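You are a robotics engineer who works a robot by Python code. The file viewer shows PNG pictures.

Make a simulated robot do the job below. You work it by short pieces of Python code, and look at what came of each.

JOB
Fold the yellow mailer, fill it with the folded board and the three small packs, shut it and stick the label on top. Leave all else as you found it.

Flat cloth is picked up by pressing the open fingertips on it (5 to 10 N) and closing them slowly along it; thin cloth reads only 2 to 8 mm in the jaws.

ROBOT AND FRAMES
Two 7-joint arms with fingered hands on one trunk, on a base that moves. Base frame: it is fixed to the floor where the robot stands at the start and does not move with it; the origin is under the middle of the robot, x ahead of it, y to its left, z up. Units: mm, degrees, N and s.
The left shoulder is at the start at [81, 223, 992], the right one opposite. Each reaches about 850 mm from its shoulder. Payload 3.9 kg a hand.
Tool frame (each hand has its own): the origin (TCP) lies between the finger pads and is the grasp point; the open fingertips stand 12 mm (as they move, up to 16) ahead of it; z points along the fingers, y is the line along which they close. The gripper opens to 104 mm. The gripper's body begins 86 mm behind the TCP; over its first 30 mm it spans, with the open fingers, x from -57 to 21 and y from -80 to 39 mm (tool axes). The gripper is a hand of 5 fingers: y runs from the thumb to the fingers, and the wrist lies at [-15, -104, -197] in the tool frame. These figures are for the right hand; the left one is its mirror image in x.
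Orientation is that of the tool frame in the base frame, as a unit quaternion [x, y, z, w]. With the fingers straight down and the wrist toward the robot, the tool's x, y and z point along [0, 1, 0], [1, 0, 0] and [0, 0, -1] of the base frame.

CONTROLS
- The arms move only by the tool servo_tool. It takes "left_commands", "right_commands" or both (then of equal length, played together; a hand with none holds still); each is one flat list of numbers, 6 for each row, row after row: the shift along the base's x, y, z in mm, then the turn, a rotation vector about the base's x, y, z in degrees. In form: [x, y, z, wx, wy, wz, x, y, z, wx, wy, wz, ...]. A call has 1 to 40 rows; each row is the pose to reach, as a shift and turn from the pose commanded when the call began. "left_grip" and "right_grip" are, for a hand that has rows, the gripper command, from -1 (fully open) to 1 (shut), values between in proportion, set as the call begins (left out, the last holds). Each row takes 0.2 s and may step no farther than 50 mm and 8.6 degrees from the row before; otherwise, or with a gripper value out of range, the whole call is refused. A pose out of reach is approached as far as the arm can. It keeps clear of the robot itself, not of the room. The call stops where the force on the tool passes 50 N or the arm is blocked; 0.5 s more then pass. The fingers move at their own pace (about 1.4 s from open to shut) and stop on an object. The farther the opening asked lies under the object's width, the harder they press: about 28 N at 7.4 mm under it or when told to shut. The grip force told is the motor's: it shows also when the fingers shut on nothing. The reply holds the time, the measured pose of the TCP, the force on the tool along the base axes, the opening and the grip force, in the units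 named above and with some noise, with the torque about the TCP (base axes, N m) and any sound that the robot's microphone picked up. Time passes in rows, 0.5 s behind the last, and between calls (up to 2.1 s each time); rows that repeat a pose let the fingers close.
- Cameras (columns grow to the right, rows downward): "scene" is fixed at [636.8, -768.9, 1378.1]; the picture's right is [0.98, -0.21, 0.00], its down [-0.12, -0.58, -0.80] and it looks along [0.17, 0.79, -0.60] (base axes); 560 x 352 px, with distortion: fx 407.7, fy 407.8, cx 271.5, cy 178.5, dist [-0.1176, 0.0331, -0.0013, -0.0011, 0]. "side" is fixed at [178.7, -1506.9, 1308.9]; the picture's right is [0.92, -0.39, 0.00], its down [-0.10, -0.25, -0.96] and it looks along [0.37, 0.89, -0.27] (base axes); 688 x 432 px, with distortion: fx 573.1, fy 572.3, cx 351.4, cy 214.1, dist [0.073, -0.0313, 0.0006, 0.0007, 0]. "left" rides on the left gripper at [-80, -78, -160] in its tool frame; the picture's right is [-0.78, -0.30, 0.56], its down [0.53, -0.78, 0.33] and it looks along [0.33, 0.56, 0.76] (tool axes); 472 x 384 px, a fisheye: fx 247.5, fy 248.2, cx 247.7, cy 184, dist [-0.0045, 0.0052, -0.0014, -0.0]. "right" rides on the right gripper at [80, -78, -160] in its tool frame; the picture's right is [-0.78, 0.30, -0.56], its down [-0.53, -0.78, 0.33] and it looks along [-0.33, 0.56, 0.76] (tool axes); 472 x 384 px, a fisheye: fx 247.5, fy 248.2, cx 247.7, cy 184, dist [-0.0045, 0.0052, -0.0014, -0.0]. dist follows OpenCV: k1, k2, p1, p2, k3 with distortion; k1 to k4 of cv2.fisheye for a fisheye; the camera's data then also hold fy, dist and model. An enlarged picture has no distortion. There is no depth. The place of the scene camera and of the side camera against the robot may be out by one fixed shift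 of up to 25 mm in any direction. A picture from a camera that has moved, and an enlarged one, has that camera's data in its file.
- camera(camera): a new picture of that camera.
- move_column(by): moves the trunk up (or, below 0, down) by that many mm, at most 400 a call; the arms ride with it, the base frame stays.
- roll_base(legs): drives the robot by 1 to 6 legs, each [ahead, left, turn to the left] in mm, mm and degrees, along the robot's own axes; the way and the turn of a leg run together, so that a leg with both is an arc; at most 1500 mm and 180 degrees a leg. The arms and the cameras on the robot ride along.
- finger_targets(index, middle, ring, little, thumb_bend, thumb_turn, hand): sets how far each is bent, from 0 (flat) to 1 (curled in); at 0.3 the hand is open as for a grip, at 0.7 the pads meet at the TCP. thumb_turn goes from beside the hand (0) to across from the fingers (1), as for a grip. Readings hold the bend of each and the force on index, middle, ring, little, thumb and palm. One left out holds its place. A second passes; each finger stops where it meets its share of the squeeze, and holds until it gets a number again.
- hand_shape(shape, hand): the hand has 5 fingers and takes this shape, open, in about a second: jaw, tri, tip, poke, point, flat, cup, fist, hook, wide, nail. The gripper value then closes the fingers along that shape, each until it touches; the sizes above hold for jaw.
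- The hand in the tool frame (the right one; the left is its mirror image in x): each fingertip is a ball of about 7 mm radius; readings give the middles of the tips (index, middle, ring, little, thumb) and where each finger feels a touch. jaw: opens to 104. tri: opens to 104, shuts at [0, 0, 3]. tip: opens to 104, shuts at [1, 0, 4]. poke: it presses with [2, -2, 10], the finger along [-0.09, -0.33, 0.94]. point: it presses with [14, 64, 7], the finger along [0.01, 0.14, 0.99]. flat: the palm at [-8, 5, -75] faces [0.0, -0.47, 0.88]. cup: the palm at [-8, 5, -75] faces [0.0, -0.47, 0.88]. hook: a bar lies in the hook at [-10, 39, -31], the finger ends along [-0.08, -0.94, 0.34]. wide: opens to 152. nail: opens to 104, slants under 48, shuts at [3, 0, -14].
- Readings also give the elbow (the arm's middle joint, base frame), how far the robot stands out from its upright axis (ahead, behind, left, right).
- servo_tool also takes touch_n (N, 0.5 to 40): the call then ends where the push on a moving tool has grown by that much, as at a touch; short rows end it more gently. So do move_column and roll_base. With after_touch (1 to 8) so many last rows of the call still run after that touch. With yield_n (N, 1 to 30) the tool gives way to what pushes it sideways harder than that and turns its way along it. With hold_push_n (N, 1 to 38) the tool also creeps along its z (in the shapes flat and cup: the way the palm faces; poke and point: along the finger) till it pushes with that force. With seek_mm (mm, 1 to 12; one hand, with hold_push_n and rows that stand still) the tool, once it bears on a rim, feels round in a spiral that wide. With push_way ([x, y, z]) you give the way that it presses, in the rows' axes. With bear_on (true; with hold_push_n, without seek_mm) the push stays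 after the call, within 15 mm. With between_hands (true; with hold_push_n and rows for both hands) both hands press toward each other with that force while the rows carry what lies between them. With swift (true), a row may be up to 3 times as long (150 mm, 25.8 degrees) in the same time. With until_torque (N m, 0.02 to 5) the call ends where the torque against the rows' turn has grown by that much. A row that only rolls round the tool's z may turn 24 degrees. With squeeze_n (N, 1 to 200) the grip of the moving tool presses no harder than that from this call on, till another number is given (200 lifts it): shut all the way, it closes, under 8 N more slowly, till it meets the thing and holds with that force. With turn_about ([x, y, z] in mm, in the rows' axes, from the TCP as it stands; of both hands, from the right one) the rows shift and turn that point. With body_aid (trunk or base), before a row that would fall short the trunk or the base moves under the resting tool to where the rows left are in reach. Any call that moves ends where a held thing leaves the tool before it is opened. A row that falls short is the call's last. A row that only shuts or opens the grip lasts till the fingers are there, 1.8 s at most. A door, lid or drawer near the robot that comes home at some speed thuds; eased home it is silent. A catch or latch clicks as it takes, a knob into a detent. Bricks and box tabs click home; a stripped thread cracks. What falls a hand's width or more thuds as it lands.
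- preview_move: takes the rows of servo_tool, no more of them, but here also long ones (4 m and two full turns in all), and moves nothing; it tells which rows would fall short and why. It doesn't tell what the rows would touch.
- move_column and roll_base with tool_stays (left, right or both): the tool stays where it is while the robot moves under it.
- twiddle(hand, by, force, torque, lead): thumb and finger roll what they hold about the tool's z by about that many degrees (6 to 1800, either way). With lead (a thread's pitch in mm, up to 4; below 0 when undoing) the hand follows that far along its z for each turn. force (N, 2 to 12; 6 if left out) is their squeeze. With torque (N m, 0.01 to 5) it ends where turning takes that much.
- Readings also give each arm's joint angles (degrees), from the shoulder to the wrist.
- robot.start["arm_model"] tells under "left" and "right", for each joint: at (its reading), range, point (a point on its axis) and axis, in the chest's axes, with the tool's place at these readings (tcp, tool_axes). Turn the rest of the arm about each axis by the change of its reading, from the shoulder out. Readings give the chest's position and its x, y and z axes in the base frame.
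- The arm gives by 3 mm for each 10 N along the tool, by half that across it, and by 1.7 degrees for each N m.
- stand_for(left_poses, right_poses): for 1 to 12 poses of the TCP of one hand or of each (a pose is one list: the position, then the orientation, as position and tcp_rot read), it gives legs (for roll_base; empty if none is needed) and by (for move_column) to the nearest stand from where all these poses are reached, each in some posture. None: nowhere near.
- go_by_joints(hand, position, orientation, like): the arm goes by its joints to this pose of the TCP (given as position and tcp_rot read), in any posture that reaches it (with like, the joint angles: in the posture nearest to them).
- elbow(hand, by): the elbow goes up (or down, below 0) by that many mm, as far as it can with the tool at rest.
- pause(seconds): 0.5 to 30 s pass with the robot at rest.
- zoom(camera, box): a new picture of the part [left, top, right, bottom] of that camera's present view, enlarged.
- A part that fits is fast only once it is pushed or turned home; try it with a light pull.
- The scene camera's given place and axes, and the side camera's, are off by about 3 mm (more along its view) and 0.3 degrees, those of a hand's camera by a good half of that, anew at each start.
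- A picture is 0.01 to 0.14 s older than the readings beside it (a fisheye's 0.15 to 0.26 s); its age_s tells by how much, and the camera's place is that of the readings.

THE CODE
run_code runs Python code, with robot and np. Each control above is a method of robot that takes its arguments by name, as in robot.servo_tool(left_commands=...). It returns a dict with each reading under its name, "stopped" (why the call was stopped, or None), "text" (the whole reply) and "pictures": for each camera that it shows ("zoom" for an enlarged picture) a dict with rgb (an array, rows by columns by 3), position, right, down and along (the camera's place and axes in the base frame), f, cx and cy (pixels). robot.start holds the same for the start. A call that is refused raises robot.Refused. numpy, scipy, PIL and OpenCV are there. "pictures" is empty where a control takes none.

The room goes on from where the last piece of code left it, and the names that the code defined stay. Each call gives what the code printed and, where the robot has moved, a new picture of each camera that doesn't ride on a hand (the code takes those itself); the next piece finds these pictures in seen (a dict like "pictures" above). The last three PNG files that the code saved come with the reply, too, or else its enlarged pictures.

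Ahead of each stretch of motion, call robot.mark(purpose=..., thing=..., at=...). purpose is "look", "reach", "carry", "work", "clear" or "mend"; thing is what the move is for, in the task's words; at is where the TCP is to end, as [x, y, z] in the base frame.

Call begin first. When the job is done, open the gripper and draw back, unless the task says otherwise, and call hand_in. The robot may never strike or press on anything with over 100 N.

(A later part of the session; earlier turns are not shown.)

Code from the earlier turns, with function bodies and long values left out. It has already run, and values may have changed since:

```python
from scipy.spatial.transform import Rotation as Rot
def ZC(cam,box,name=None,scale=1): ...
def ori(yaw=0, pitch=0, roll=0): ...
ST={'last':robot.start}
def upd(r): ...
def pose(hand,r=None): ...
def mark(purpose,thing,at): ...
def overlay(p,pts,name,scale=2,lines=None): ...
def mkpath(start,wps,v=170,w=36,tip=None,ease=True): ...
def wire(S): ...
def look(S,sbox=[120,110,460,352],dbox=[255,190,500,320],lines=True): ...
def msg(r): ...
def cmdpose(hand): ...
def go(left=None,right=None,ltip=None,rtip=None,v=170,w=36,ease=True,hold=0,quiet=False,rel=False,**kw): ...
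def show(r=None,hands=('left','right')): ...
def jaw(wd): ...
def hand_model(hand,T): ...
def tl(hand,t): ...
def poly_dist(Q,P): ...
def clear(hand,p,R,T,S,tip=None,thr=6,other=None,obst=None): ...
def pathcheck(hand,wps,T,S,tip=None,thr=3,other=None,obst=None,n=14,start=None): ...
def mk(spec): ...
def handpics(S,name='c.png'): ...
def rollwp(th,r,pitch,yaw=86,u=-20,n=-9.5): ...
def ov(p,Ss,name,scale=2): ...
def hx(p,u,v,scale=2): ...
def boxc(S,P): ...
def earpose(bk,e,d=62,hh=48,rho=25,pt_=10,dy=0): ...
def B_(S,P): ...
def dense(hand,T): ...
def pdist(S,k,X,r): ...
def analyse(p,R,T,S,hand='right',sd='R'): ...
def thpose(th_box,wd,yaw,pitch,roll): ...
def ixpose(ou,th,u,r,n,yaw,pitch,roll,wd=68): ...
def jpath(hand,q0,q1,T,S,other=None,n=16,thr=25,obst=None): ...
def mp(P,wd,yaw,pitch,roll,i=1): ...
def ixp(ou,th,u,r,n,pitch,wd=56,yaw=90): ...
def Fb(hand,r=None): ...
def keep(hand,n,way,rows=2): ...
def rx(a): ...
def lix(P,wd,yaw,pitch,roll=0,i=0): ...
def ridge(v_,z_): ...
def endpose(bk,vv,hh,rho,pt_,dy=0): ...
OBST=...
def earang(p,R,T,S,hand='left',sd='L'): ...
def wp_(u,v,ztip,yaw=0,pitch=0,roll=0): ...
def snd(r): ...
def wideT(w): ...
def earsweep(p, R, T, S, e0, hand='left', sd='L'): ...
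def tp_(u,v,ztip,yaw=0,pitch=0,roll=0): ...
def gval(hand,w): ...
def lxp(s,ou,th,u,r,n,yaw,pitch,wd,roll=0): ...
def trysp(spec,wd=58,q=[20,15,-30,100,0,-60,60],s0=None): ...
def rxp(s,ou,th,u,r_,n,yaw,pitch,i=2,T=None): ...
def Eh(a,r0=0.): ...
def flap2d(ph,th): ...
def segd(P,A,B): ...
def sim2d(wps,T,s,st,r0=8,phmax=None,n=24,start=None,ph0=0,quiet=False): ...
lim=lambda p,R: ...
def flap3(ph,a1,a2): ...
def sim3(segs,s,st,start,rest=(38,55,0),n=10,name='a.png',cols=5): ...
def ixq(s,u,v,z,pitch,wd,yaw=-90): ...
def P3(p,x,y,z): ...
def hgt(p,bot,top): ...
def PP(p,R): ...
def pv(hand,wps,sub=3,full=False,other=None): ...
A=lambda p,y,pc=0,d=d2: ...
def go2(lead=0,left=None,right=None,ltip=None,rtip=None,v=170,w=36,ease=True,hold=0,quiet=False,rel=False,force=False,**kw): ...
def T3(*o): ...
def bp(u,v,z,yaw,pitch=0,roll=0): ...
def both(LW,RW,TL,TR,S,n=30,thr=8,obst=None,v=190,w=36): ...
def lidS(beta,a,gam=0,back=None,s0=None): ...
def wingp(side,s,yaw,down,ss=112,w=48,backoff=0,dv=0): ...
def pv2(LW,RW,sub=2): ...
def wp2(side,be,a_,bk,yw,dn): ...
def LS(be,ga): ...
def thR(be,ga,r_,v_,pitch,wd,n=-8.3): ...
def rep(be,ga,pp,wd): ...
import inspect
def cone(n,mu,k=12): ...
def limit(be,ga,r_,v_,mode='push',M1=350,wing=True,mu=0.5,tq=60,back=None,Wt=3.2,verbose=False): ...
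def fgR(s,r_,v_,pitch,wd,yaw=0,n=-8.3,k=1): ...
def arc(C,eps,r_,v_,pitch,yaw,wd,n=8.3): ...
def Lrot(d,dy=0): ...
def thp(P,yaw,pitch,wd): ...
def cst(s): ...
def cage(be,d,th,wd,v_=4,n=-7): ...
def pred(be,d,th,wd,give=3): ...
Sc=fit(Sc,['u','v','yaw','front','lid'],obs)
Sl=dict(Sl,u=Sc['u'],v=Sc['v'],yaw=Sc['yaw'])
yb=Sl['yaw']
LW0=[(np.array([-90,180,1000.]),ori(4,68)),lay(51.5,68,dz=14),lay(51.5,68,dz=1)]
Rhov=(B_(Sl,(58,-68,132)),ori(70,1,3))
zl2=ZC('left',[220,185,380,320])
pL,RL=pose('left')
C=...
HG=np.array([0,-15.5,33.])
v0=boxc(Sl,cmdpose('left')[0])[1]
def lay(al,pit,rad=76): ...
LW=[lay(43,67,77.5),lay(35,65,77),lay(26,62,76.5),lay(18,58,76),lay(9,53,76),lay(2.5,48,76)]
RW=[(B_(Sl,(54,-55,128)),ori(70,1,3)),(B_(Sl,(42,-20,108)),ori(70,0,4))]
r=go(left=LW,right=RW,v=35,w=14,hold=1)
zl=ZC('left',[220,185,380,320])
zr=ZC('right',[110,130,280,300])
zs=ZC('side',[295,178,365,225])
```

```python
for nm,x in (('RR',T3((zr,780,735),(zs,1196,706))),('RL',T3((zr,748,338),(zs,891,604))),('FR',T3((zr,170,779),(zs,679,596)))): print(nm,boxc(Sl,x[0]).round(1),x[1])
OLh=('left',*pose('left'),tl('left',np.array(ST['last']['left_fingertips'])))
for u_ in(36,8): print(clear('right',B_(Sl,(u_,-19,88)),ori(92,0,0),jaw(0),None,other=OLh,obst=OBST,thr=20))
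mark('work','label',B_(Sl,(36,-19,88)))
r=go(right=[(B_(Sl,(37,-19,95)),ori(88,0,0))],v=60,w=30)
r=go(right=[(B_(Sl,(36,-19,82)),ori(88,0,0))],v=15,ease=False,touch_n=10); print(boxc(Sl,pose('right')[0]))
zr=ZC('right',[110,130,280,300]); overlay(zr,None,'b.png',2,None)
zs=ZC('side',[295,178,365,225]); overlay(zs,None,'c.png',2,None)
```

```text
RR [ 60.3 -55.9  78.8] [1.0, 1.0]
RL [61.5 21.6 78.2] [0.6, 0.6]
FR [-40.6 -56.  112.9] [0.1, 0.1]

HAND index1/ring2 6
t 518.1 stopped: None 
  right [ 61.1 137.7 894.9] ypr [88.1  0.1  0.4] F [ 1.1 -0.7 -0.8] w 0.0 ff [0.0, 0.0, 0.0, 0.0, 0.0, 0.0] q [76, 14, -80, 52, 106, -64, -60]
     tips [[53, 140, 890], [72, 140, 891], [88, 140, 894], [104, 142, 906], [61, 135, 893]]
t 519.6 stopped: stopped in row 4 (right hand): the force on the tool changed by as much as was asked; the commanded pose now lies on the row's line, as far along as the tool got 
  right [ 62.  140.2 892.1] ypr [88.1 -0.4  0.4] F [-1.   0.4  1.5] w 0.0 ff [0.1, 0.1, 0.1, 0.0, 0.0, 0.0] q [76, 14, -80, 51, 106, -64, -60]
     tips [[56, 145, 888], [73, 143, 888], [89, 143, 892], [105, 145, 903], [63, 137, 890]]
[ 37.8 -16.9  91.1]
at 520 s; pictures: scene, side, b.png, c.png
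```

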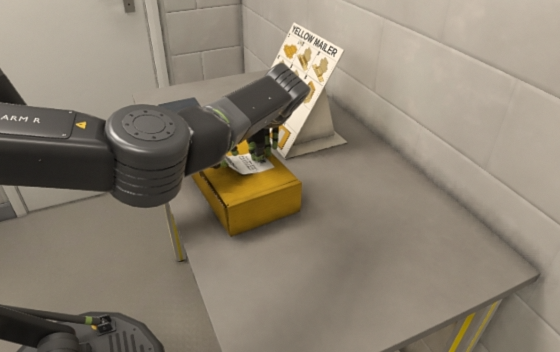

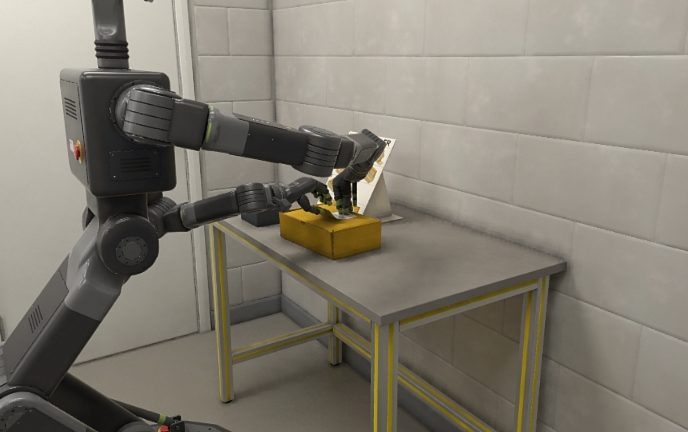

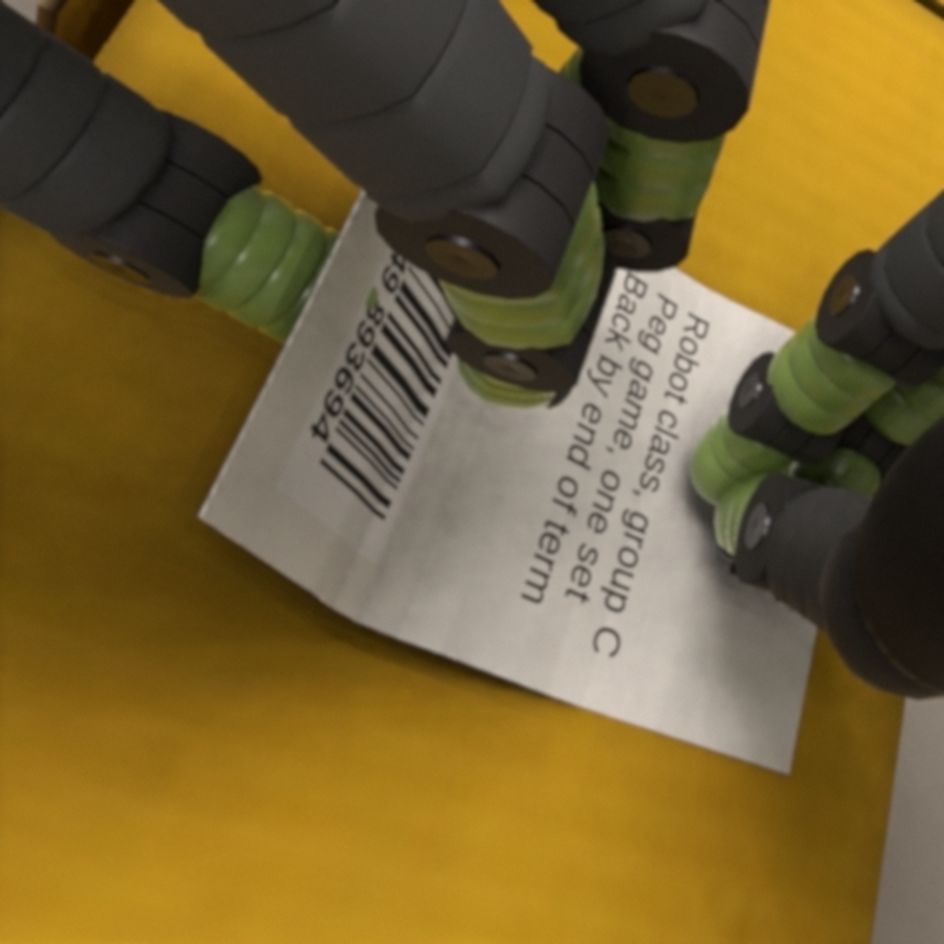

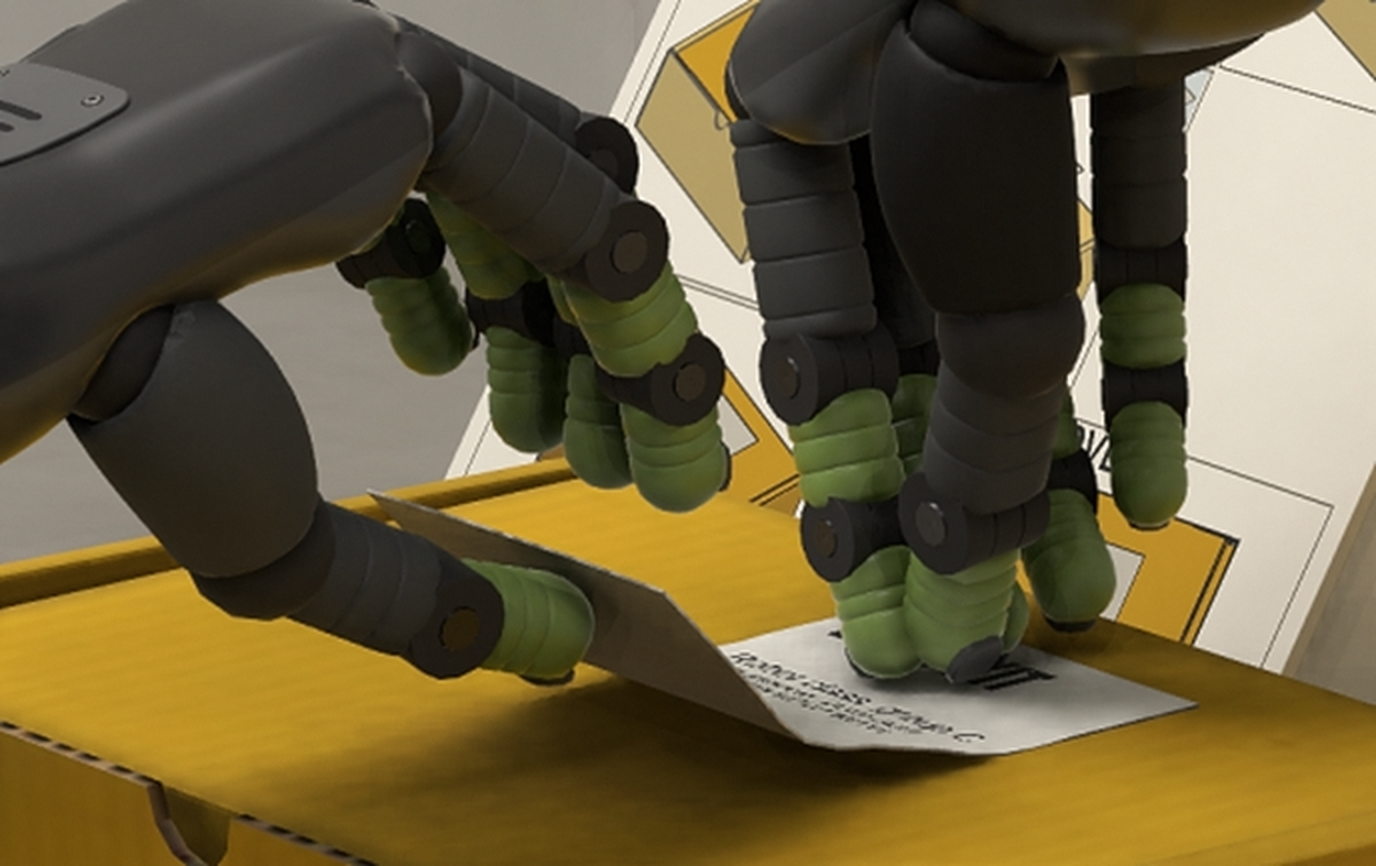

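```python
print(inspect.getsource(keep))
r=upd(robot.servo_tool(right_commands=[0.]*6*4,hold_push_n=10)); show(r,['right'])
Rq=ori(90,0,0)
r=go(right=[(B_(Sl,(30,-19,96)),Rq),(B_(Sl,(13,-19,98)),Rq),(B_(Sl,(10,-19,91)),Rq)],v=45,w=30)
r=upd(robot.servo_tool(right_commands=[0.]*6*5,hold_push_n=14,bear_on=True)); show(r); print(boxc(Sl,pose('right')[0]),r['left_touch'])
zr=ZC('right',[110,130,280,300]); overlay(zr,None,'b.png',2,None)
zs=ZC('side',[295,178,365,225]); overlay(zs,None,'c.png',2,None)
```

```text
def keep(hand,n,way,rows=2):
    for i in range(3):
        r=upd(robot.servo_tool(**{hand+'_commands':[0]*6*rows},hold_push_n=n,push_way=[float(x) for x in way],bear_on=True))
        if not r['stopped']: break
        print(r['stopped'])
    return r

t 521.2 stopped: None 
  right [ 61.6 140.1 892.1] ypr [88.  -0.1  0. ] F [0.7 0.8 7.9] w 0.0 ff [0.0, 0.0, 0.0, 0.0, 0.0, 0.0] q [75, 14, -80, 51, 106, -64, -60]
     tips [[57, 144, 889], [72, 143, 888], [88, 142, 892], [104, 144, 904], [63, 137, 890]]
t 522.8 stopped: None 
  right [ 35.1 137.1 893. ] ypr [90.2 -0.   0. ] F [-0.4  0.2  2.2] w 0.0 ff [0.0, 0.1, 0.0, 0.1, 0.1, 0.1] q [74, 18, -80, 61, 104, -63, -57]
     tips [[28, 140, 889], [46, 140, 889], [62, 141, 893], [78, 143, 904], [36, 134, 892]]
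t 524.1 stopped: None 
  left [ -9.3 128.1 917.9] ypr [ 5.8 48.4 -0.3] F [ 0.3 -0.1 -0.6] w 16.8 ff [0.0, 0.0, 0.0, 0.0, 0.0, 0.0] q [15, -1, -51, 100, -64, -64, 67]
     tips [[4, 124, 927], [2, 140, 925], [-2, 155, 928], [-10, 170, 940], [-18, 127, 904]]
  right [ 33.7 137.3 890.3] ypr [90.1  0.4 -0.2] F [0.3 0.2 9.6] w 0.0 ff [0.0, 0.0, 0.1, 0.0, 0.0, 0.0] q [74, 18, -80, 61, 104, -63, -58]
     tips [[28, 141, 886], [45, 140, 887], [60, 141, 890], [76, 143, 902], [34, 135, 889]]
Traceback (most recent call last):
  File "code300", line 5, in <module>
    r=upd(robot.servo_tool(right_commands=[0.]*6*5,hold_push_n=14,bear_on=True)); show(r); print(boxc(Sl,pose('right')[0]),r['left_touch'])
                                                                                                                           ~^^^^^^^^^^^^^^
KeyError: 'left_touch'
at 524 s; pictures: scene, side
```

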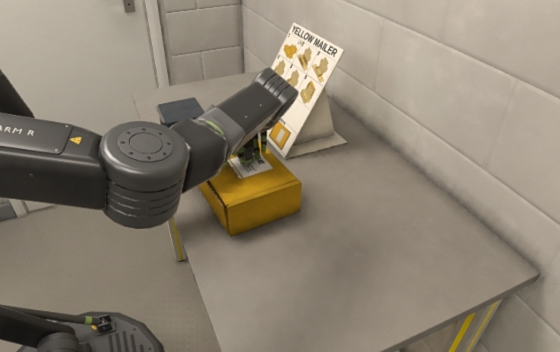

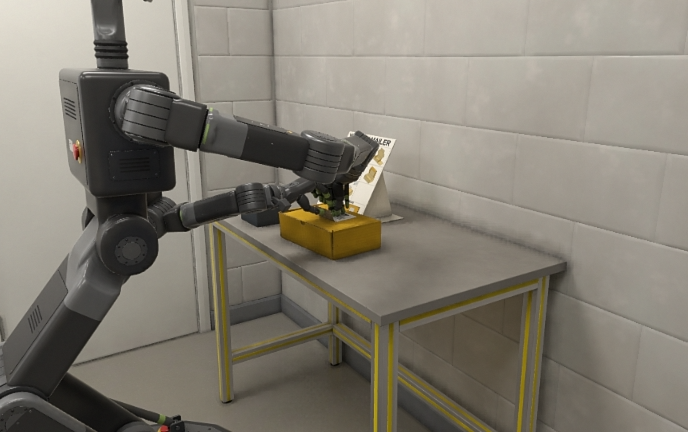

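```python
zl=ZC('left',[220,185,380,320]); overlay(zl,None,'a.png',2,None)
zr=ZC('right',[110,130,280,300]); overlay(zr,None,'b.png',2,None)
zs=ZC('side',[295,178,365,225]); overlay(zs,None,'c.png',2,None)
```

```text
at 524 s; pictures: a.png, b.png, c.png
```

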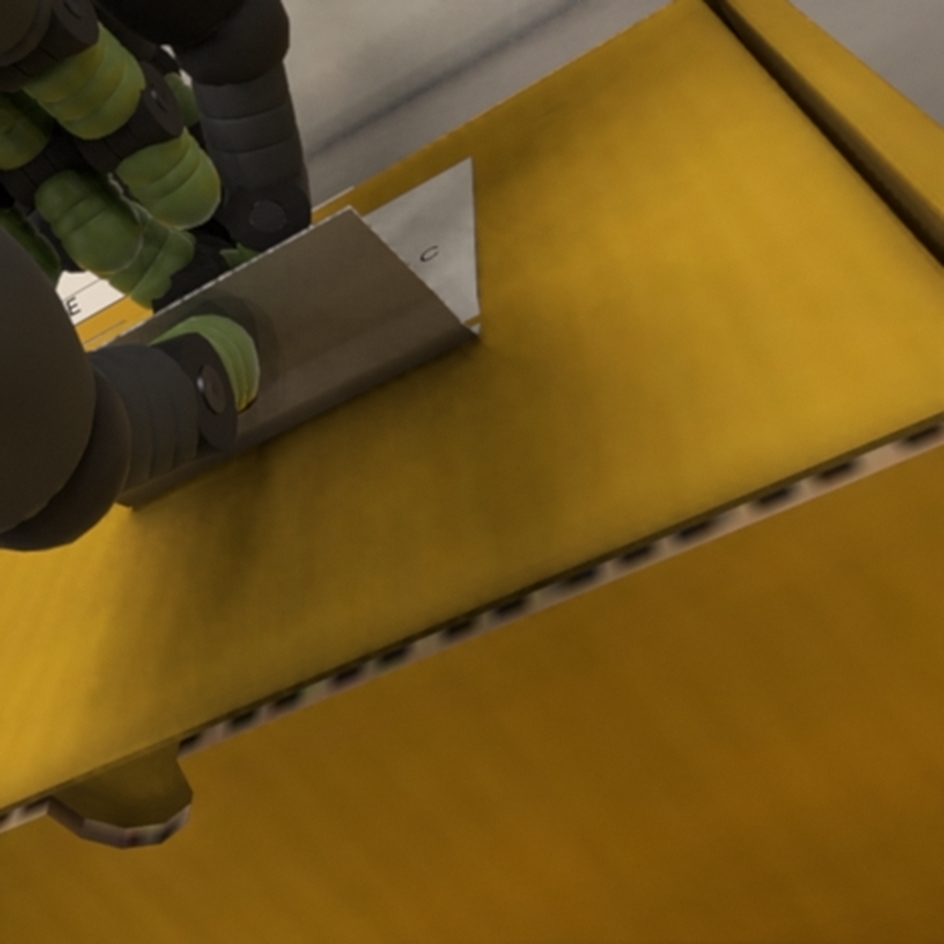

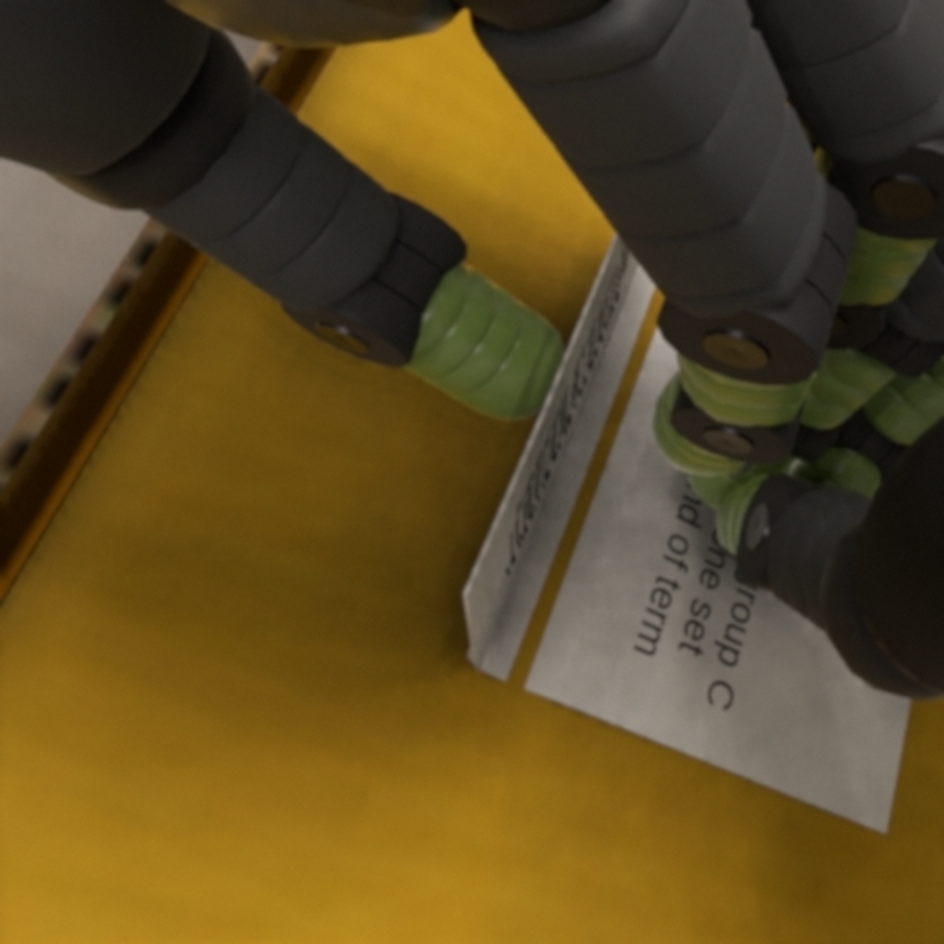

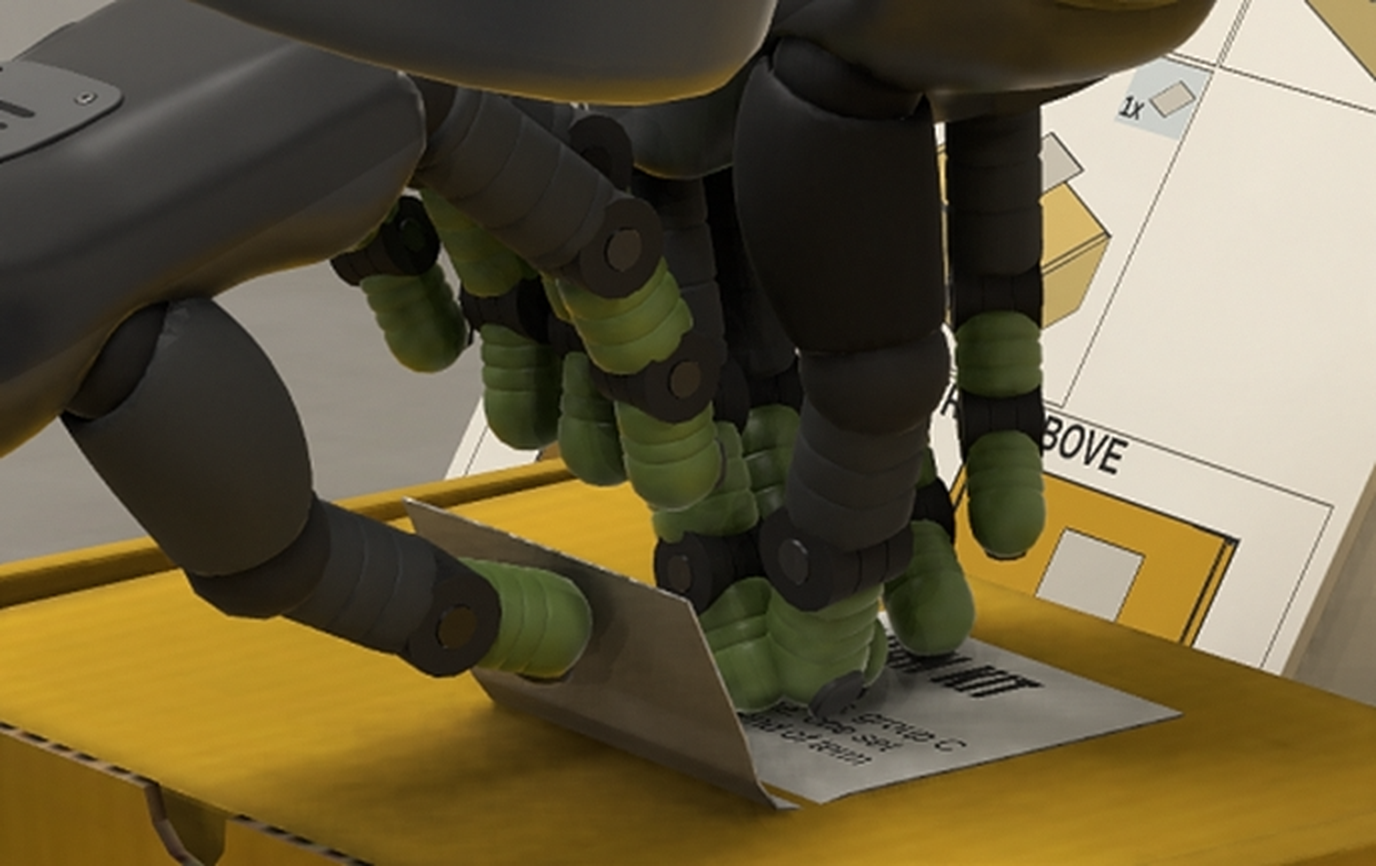

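```python
pL,RL=cmdpose('left'); ub=Rot.from_euler('z',yb,degrees=True).apply([1,0,0])
LW=[(pL-ub*32+[0,0,5],RL)]
mark('clear','label',LW[-1][0])
r=go(left=LW,v=22,ease=False,touch_n=7); show(r,['right']); print(r.get('left_touch'))
zl=ZC('left',[220,185,380,320]); overlay(zl,None,'a.png',2,None)
zr=ZC('right',[110,130,280,300]); overlay(zr,None,'b.png',2,None)
zs=ZC('side',[295,178,365,225]); overlay(zs,None,'c.png',2,None)
```

```text
t 526.8 stopped: None 
  left [-38.7 125.6 922.2] ypr [ 5.8 48.4 -0.3] F [-0.1  0.4 -0.3] w 16.8 ff [0.0, 0.1, 0.0, 0.1, 0.1, 0.0] q [11, -1, -53, 104, -66, -66, 65]
     tips [[-25, 121, 931], [-27, 138, 930], [-32, 153, 933], [-40, 168, 945], [-47, 125, 909]]
t 526.8 stopped: None 
  right [ 33.7 137.3 890.2] ypr [90.1  0.4 -0.2] F [ 0.2 -0.2 12.5] w 0.0 ff [0.0, 0.1, 0.0, 0.0, 0.1, 0.0] q [74, 18, -80, 61, 104, -63, -58]
     tips [[27, 139, 886], [44, 140, 887], [60, 141, 890], [76, 143, 902], [34, 135, 889]]
None
at 527 s; pictures: scene, side, a.png, b.png, c.png
```

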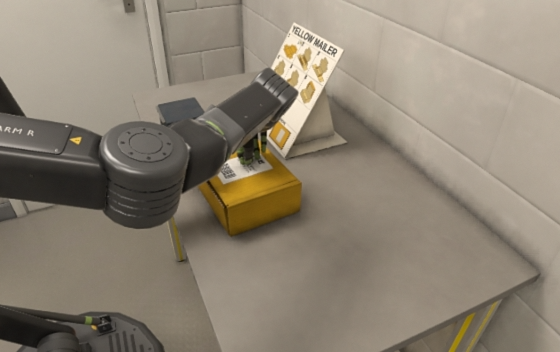

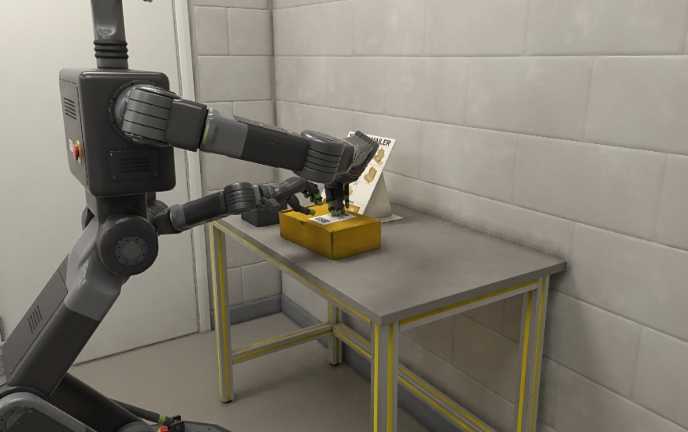

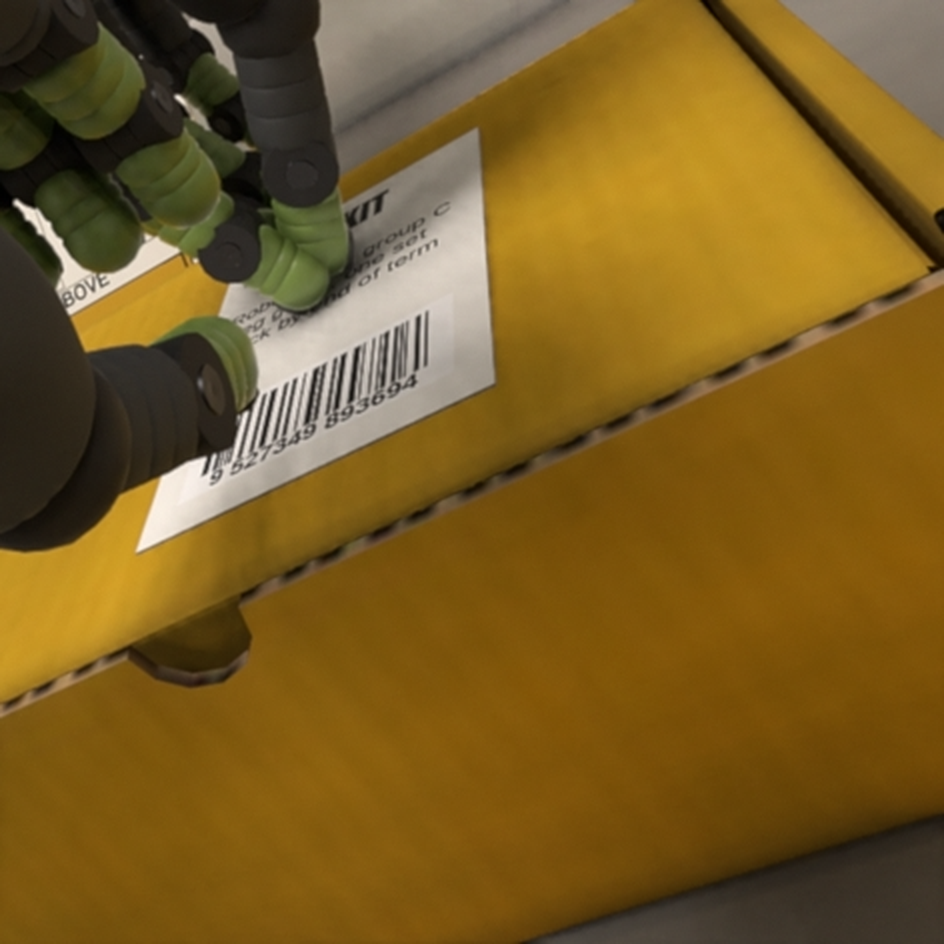

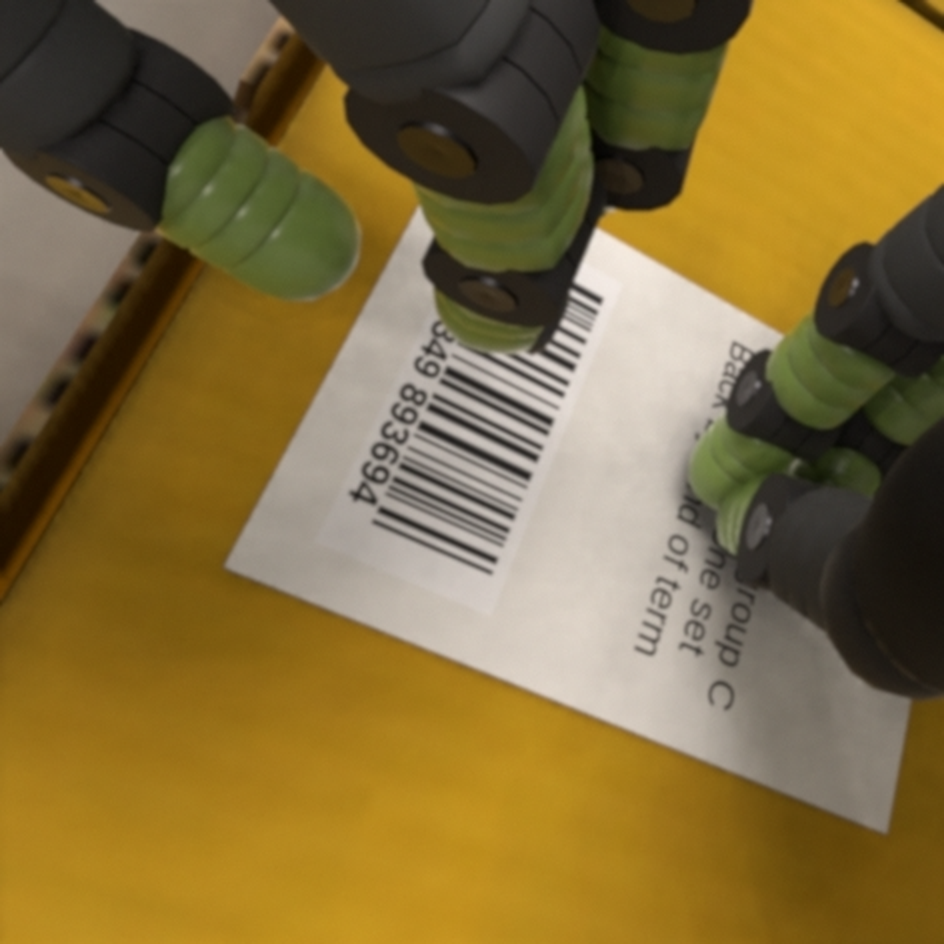

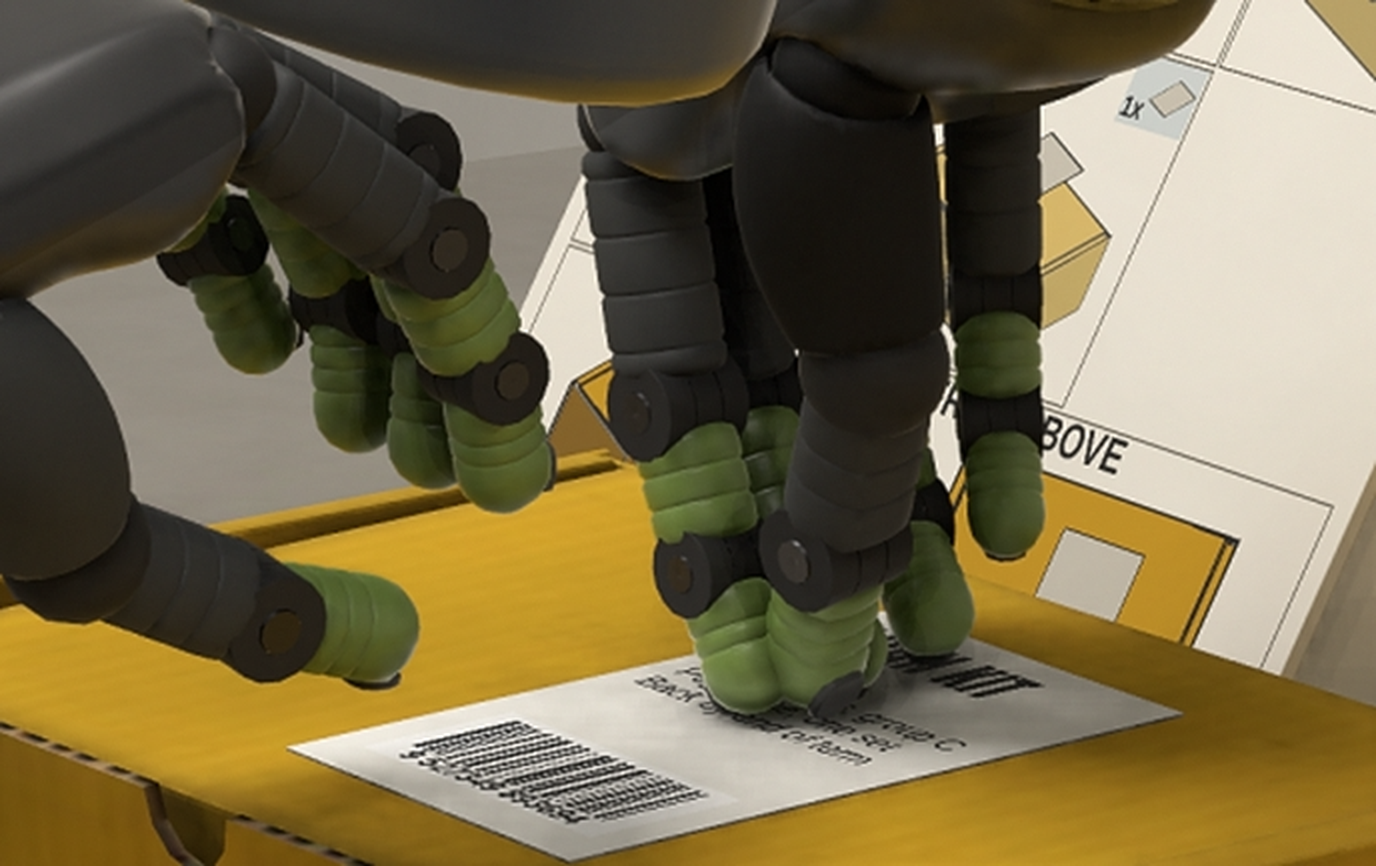

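```python
for nm,x in (('RR',T3((zr,888,832),(zs,1183,714))),('FR',T3((zr,225,567),(zs,568,861))),('FL',T3((zl,135,553),(zs,287,748)))): print(nm,boxc(Sl,x[0]).round(1),x[1])
Lst=(B_(Sl,(-30,96,90)),ori(yb-25,28))
for u_,v_ in((-44,-19),(-44,4),(40,4),(0,4),(-44,-46)): print(u_,v_,clear('right',B_(Sl,(u_,v_,89)),ori(90,0),jaw(0),None,other=('left',*Lst,jaw(0)),obst=OBST,thr=20))
LW=[(B_(Sl,(-66,25,132)),ori(yb-8,42)),(B_(Sl,(-40,85,118)),ori(yb-22,30)),(B_(Sl,(-30,96,95)),Lst[1])]
ORh=('right',*pose('right'),np.array(ST['last']['right_fingertips']))
pathcheck('left',LW,jaw(0),Sc,thr=6,other=ORh,obst=OBST); pv('left',LW); print(clear('left',*Lst,jaw(0),Sc,thr=10))
```

```text
RR [ 56.1 -57.3  78.5] [0.6, 0.6]
FR [-59.6 -53.4  75.2] [0.3, 0.3]
FL [-56.3  22.1  75.8] [0.7, 0.7]
-44 -19 
-44 4 
40 4 
0 4 
-44 -46 
left path: ['14/14: lid/thumb2 -0']
left 9 every row is in reach
lid/thumb2 -5, outL/ring2 9, spL/ring2 6, inL/ring2 6, wL/ring2 6
at 527 s; pictures: scene, side
```

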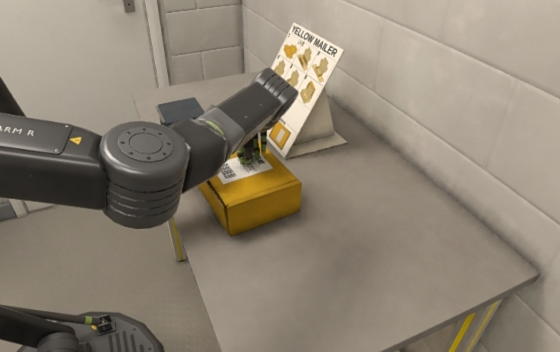

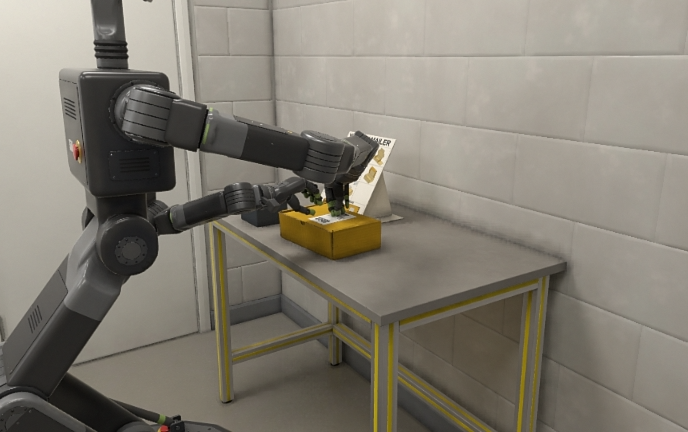

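```python
LW=[(B_(Sl,(-66,25,132)),ori(yb-8,42)),(B_(Sl,(-40,78,118)),ori(yb-22,30)),(B_(Sl,(-30,88,95)),Lst[1])]
mark('reach','lid of the mailer',LW[-1][0])
r=go(left=LW,v=90,w=30,left_grip=1)
r=keep('left',8,[0,0,-1],rows=4); show(r)
pR,Rq=cmdpose('right'); z0=boxc(Sl,pR)[2]
pts=[(-25,-19),(-45,-22),(-46,-40),(-38,-46),(0,-47),(36,-48),(42,-40),(42,-6),(35,2),(0,3),(-45,5)]
RW=[(B_(Sl,(u_,v_,z0+(u_-10)*0.022)),Rq) for u_,v_ in pts]
mark('work','label',RW[-1][0])
r=go(right=RW,v=50,hold_push_n=7); show(r,['left']); print(boxc(Sl,pose('right')[0]))
zl=ZC('left',[220,150,420,320]); overlay(zl,None,'a.png',2,None)
zs=ZC('side',[270,178,390,265]); overlay(zs,None,'c.png',2,wire(Sc))
```

```text
t 529.5 stopped: None 
  left [-15.4 237.  895.2] ypr [-19.   28.    0.1] F [ 1.2  0.2 -0.2] w 0.0 ff [0.0, 0.1, 0.0, 0.0, 0.0, 0.0] q [21, 31, -42, 118, 0, -54, 40]
     tips [[-12, 230, 894], [-8, 246, 893], [-3, 262, 897], [-2, 277, 909], [-18, 238, 892]]
t 530.5 stopped: None 
  left [-17.  237.4 890.3] ypr [-18.8  28.2   0.2] F [-0.6  0.3  2.7] w 0.0 ff [0.0, 0.0, 0.0, 0.0, 14.2, 0.0] q [21, 30, -42, 117, -1, -53, 40]
     tips [[-14, 228, 890], [-10, 247, 888], [-4, 263, 892], [-4, 277, 904], [-18, 238, 887]]
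  right [ 33.7 137.7 890.1] ypr [90.1  0.2 -0.4] F [-0.8 -0.9 13.2] w 0.0 ff [0.0, 0.1, 0.0, 0.0, 0.0, 0.0] q [74, 18, -80, 61, 104, -63, -58]
     tips [[28, 139, 886], [45, 141, 886], [60, 141, 890], [76, 144, 902], [36, 136, 888]]
t 537.2 stopped: None 
  right [-21.6 156.1 888.9] ypr [89.9 -0.1 -0.6] F [1.6 1.  6.1] w 0.0 ff [0.0, 0.0, 0.0, 0.0, 0.0, 0.0] q [70, 23, -78, 79, 94, -60, -44]
     tips [[-27, 160, 884], [-11, 159, 885], [5, 159, 889], [21, 162, 901], [-20, 154, 889]]
t 537.2 stopped: None 
  left [-16.7 237.3 889.8] ypr [-19.3  28.2  -0.2] F [-2.5  1.8  7.9] w 0.0 ff [0.0, 0.0, 0.0, 0.0, 16.5, 0.1] q [21, 30, -42, 117, 0, -53, 40]
     tips [[-13, 228, 889], [-9, 246, 888], [-4, 262, 891], [-3, 277, 904], [-18, 240, 888]]
[-43.8   7.3  87.9]
at 537 s; pictures: scene, side, a.png, c.png
```

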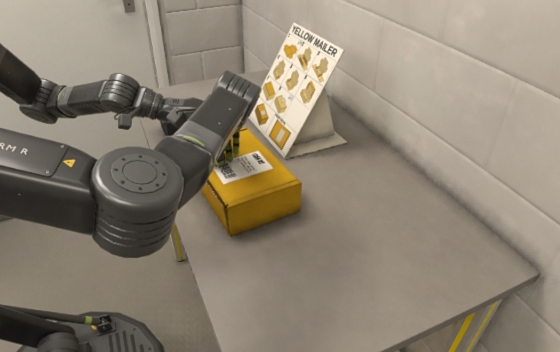

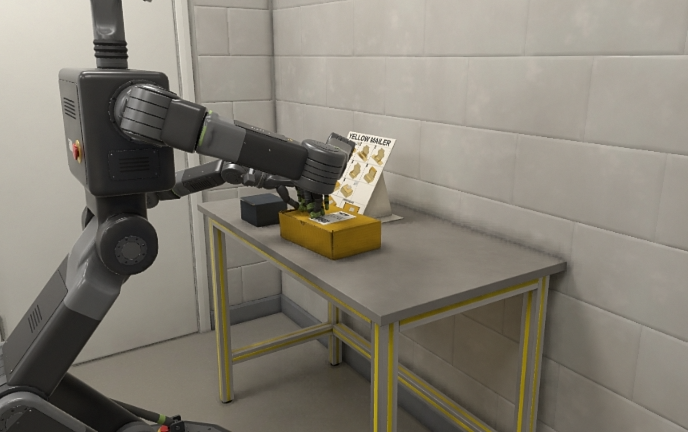

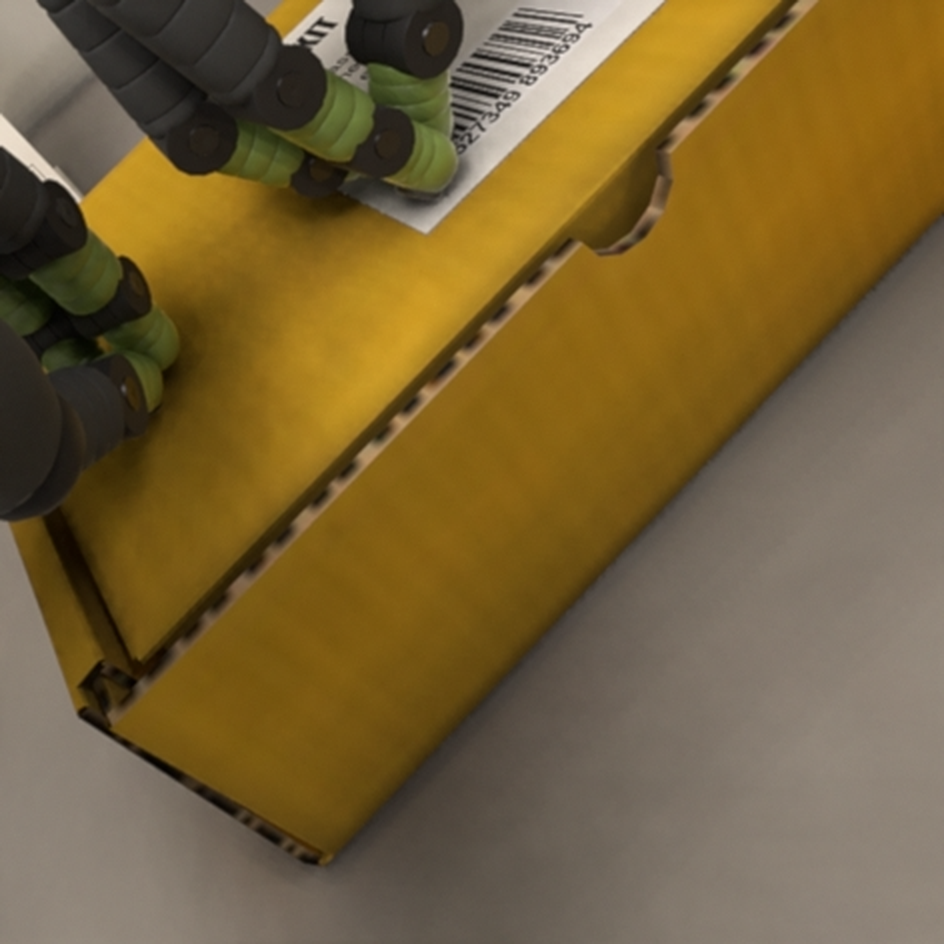

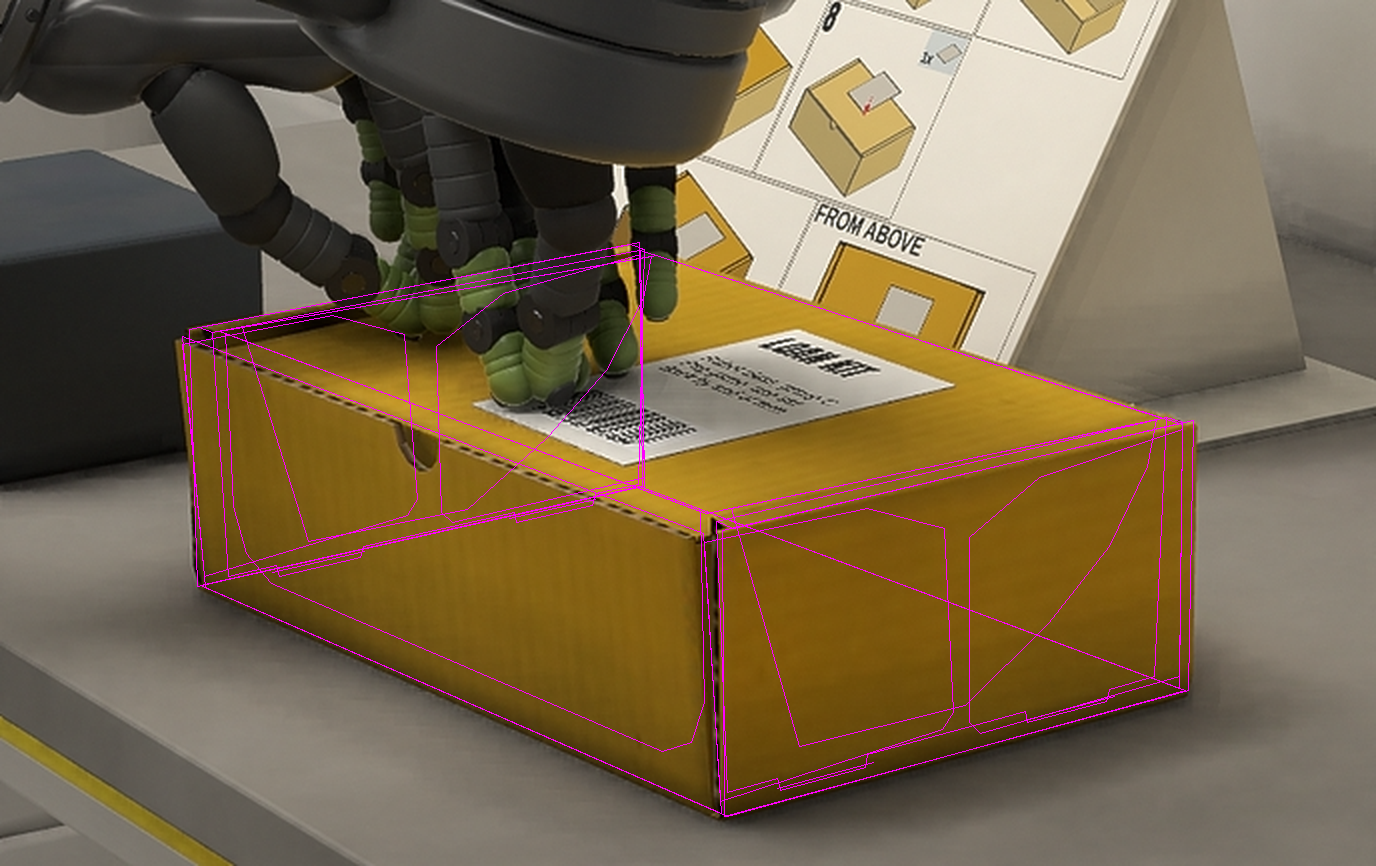

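```python
pL,RL=cmdpose('left'); pR,Rq=cmdpose('right')
LW=[(pL+[-3,4,45],RL),(np.array([-70,300,990.]),ori(-12,30)),(np.array([-110,360,1020.]),ori(-5,35))]
RW=[(pR+[0,-6,45],Rq),(np.array([-50,50,990.]),ori(65,12)),(np.array([-90,-50,1020.]),ori(35,25))]
fl,_=mkpath((pL,RL),LW,150,36,None,True); fr,_=mkpath((pR,Rq),RW,150,36,None,True)
for s_ in np.linspace(0.1,1,10):
    wd=min(104,74*2.4*s_); l_=fl(s_); r_=fr(s_)
    print(round(s_,1),clear('left',*l_,jaw(min(150,wd*1.45)),Sc,thr=6,obst=OBST,other=('right',*r_,jaw(wd))),'|',clear('right',*r_,jaw(wd),Sc,thr=6,obst=OBST))
pv2(LW,RW)
```

```text
0.1 lid/thumb2 -8, HAND index2/middle1 11 | lid/index2 3
0.2 lid/thumb2 2, HAND index1/middle1 10 | 
0.3  | 
0.4  | 
0.5  | 
0.6  | 
0.7  | 
0.8  | 
0.9  | 
1.0  | 
left hand would fall short: row 5, 6 (row 5: joint 4 at its end (1 is at the shoulder); short by 9.0 mm and 1.0 degrees; the last pose is in reach with the trunk moved by -300.0 mm; with body_aid the robot looks for a place from which the rows are in reach)
at 537 s; pictures: scene, side
```

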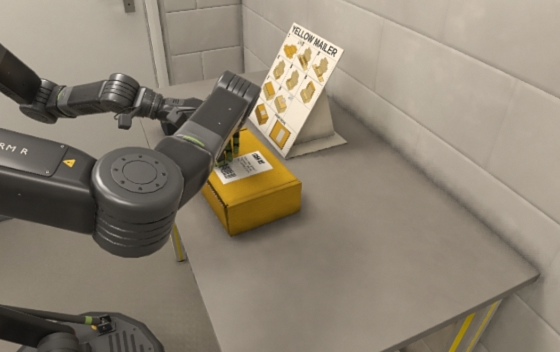

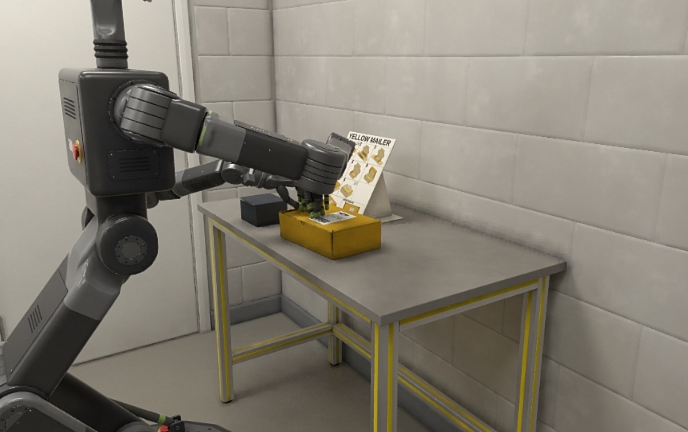

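```python
L1=[(pL+[-3,12,38],RL)]; R1=[(pR+[0,-14,38],Rq)]
LW=[(np.array([-30,320,990.]),ori(-14,30)),(np.array([-35,390,1025.]),ori(-8,32))]
RW=[(np.array([-30,45,990.]),ori(68,10)),(np.array([-40,-70,1025.]),ori(42,20))]
t_=pv2(L1+LW,R1+RW)
mark('clear','mailer',RW[-1][0])
r=go(left=L1,right=R1,v=120,quiet=True)
r=go(left=LW,right=RW,v=160,left_grip=-1,right_grip=-1)
r=upd(robot.pause(seconds=2))
a,b=look(Sc,sbox=[170,110,330,250],dbox=[255,185,405,270],lines=False); L2,R2=handpics(None)
```

```text
every row is in reach
t 541.9 stopped: None 
  left [ -35.7  388.1 1024.2] ypr [-8.4 32.3 -0.1] F [ 0.4  0.5 -0.7] w 151.7 ff [0.1, 0.1, 0.0, 0.0, 0.0, 0.1] q [18, 54, -20, 135, 17, -61, 46]
     tips [[25, 374, 1080], [28, 390, 1080], [30, 408, 1083], [16, 426, 1096], [-114, 399, 992]]
  right [ -38.6  -70.2 1024.1] ypr [41.9 20.   0.4] F [-0.3  0.9 -0.2] w 97.6 ff [0.0, 0.1, 0.1, 0.1, 0.1, 0.1] q [63, 73, -64, 116, 85, -36, -2]
     tips [[0, -29, 1042], [11, -40, 1040], [21, -54, 1044], [24, -72, 1060], [-79, -107, 1003]]
at 546 s; pictures: scene, side, a.png, b.png, c.png
```

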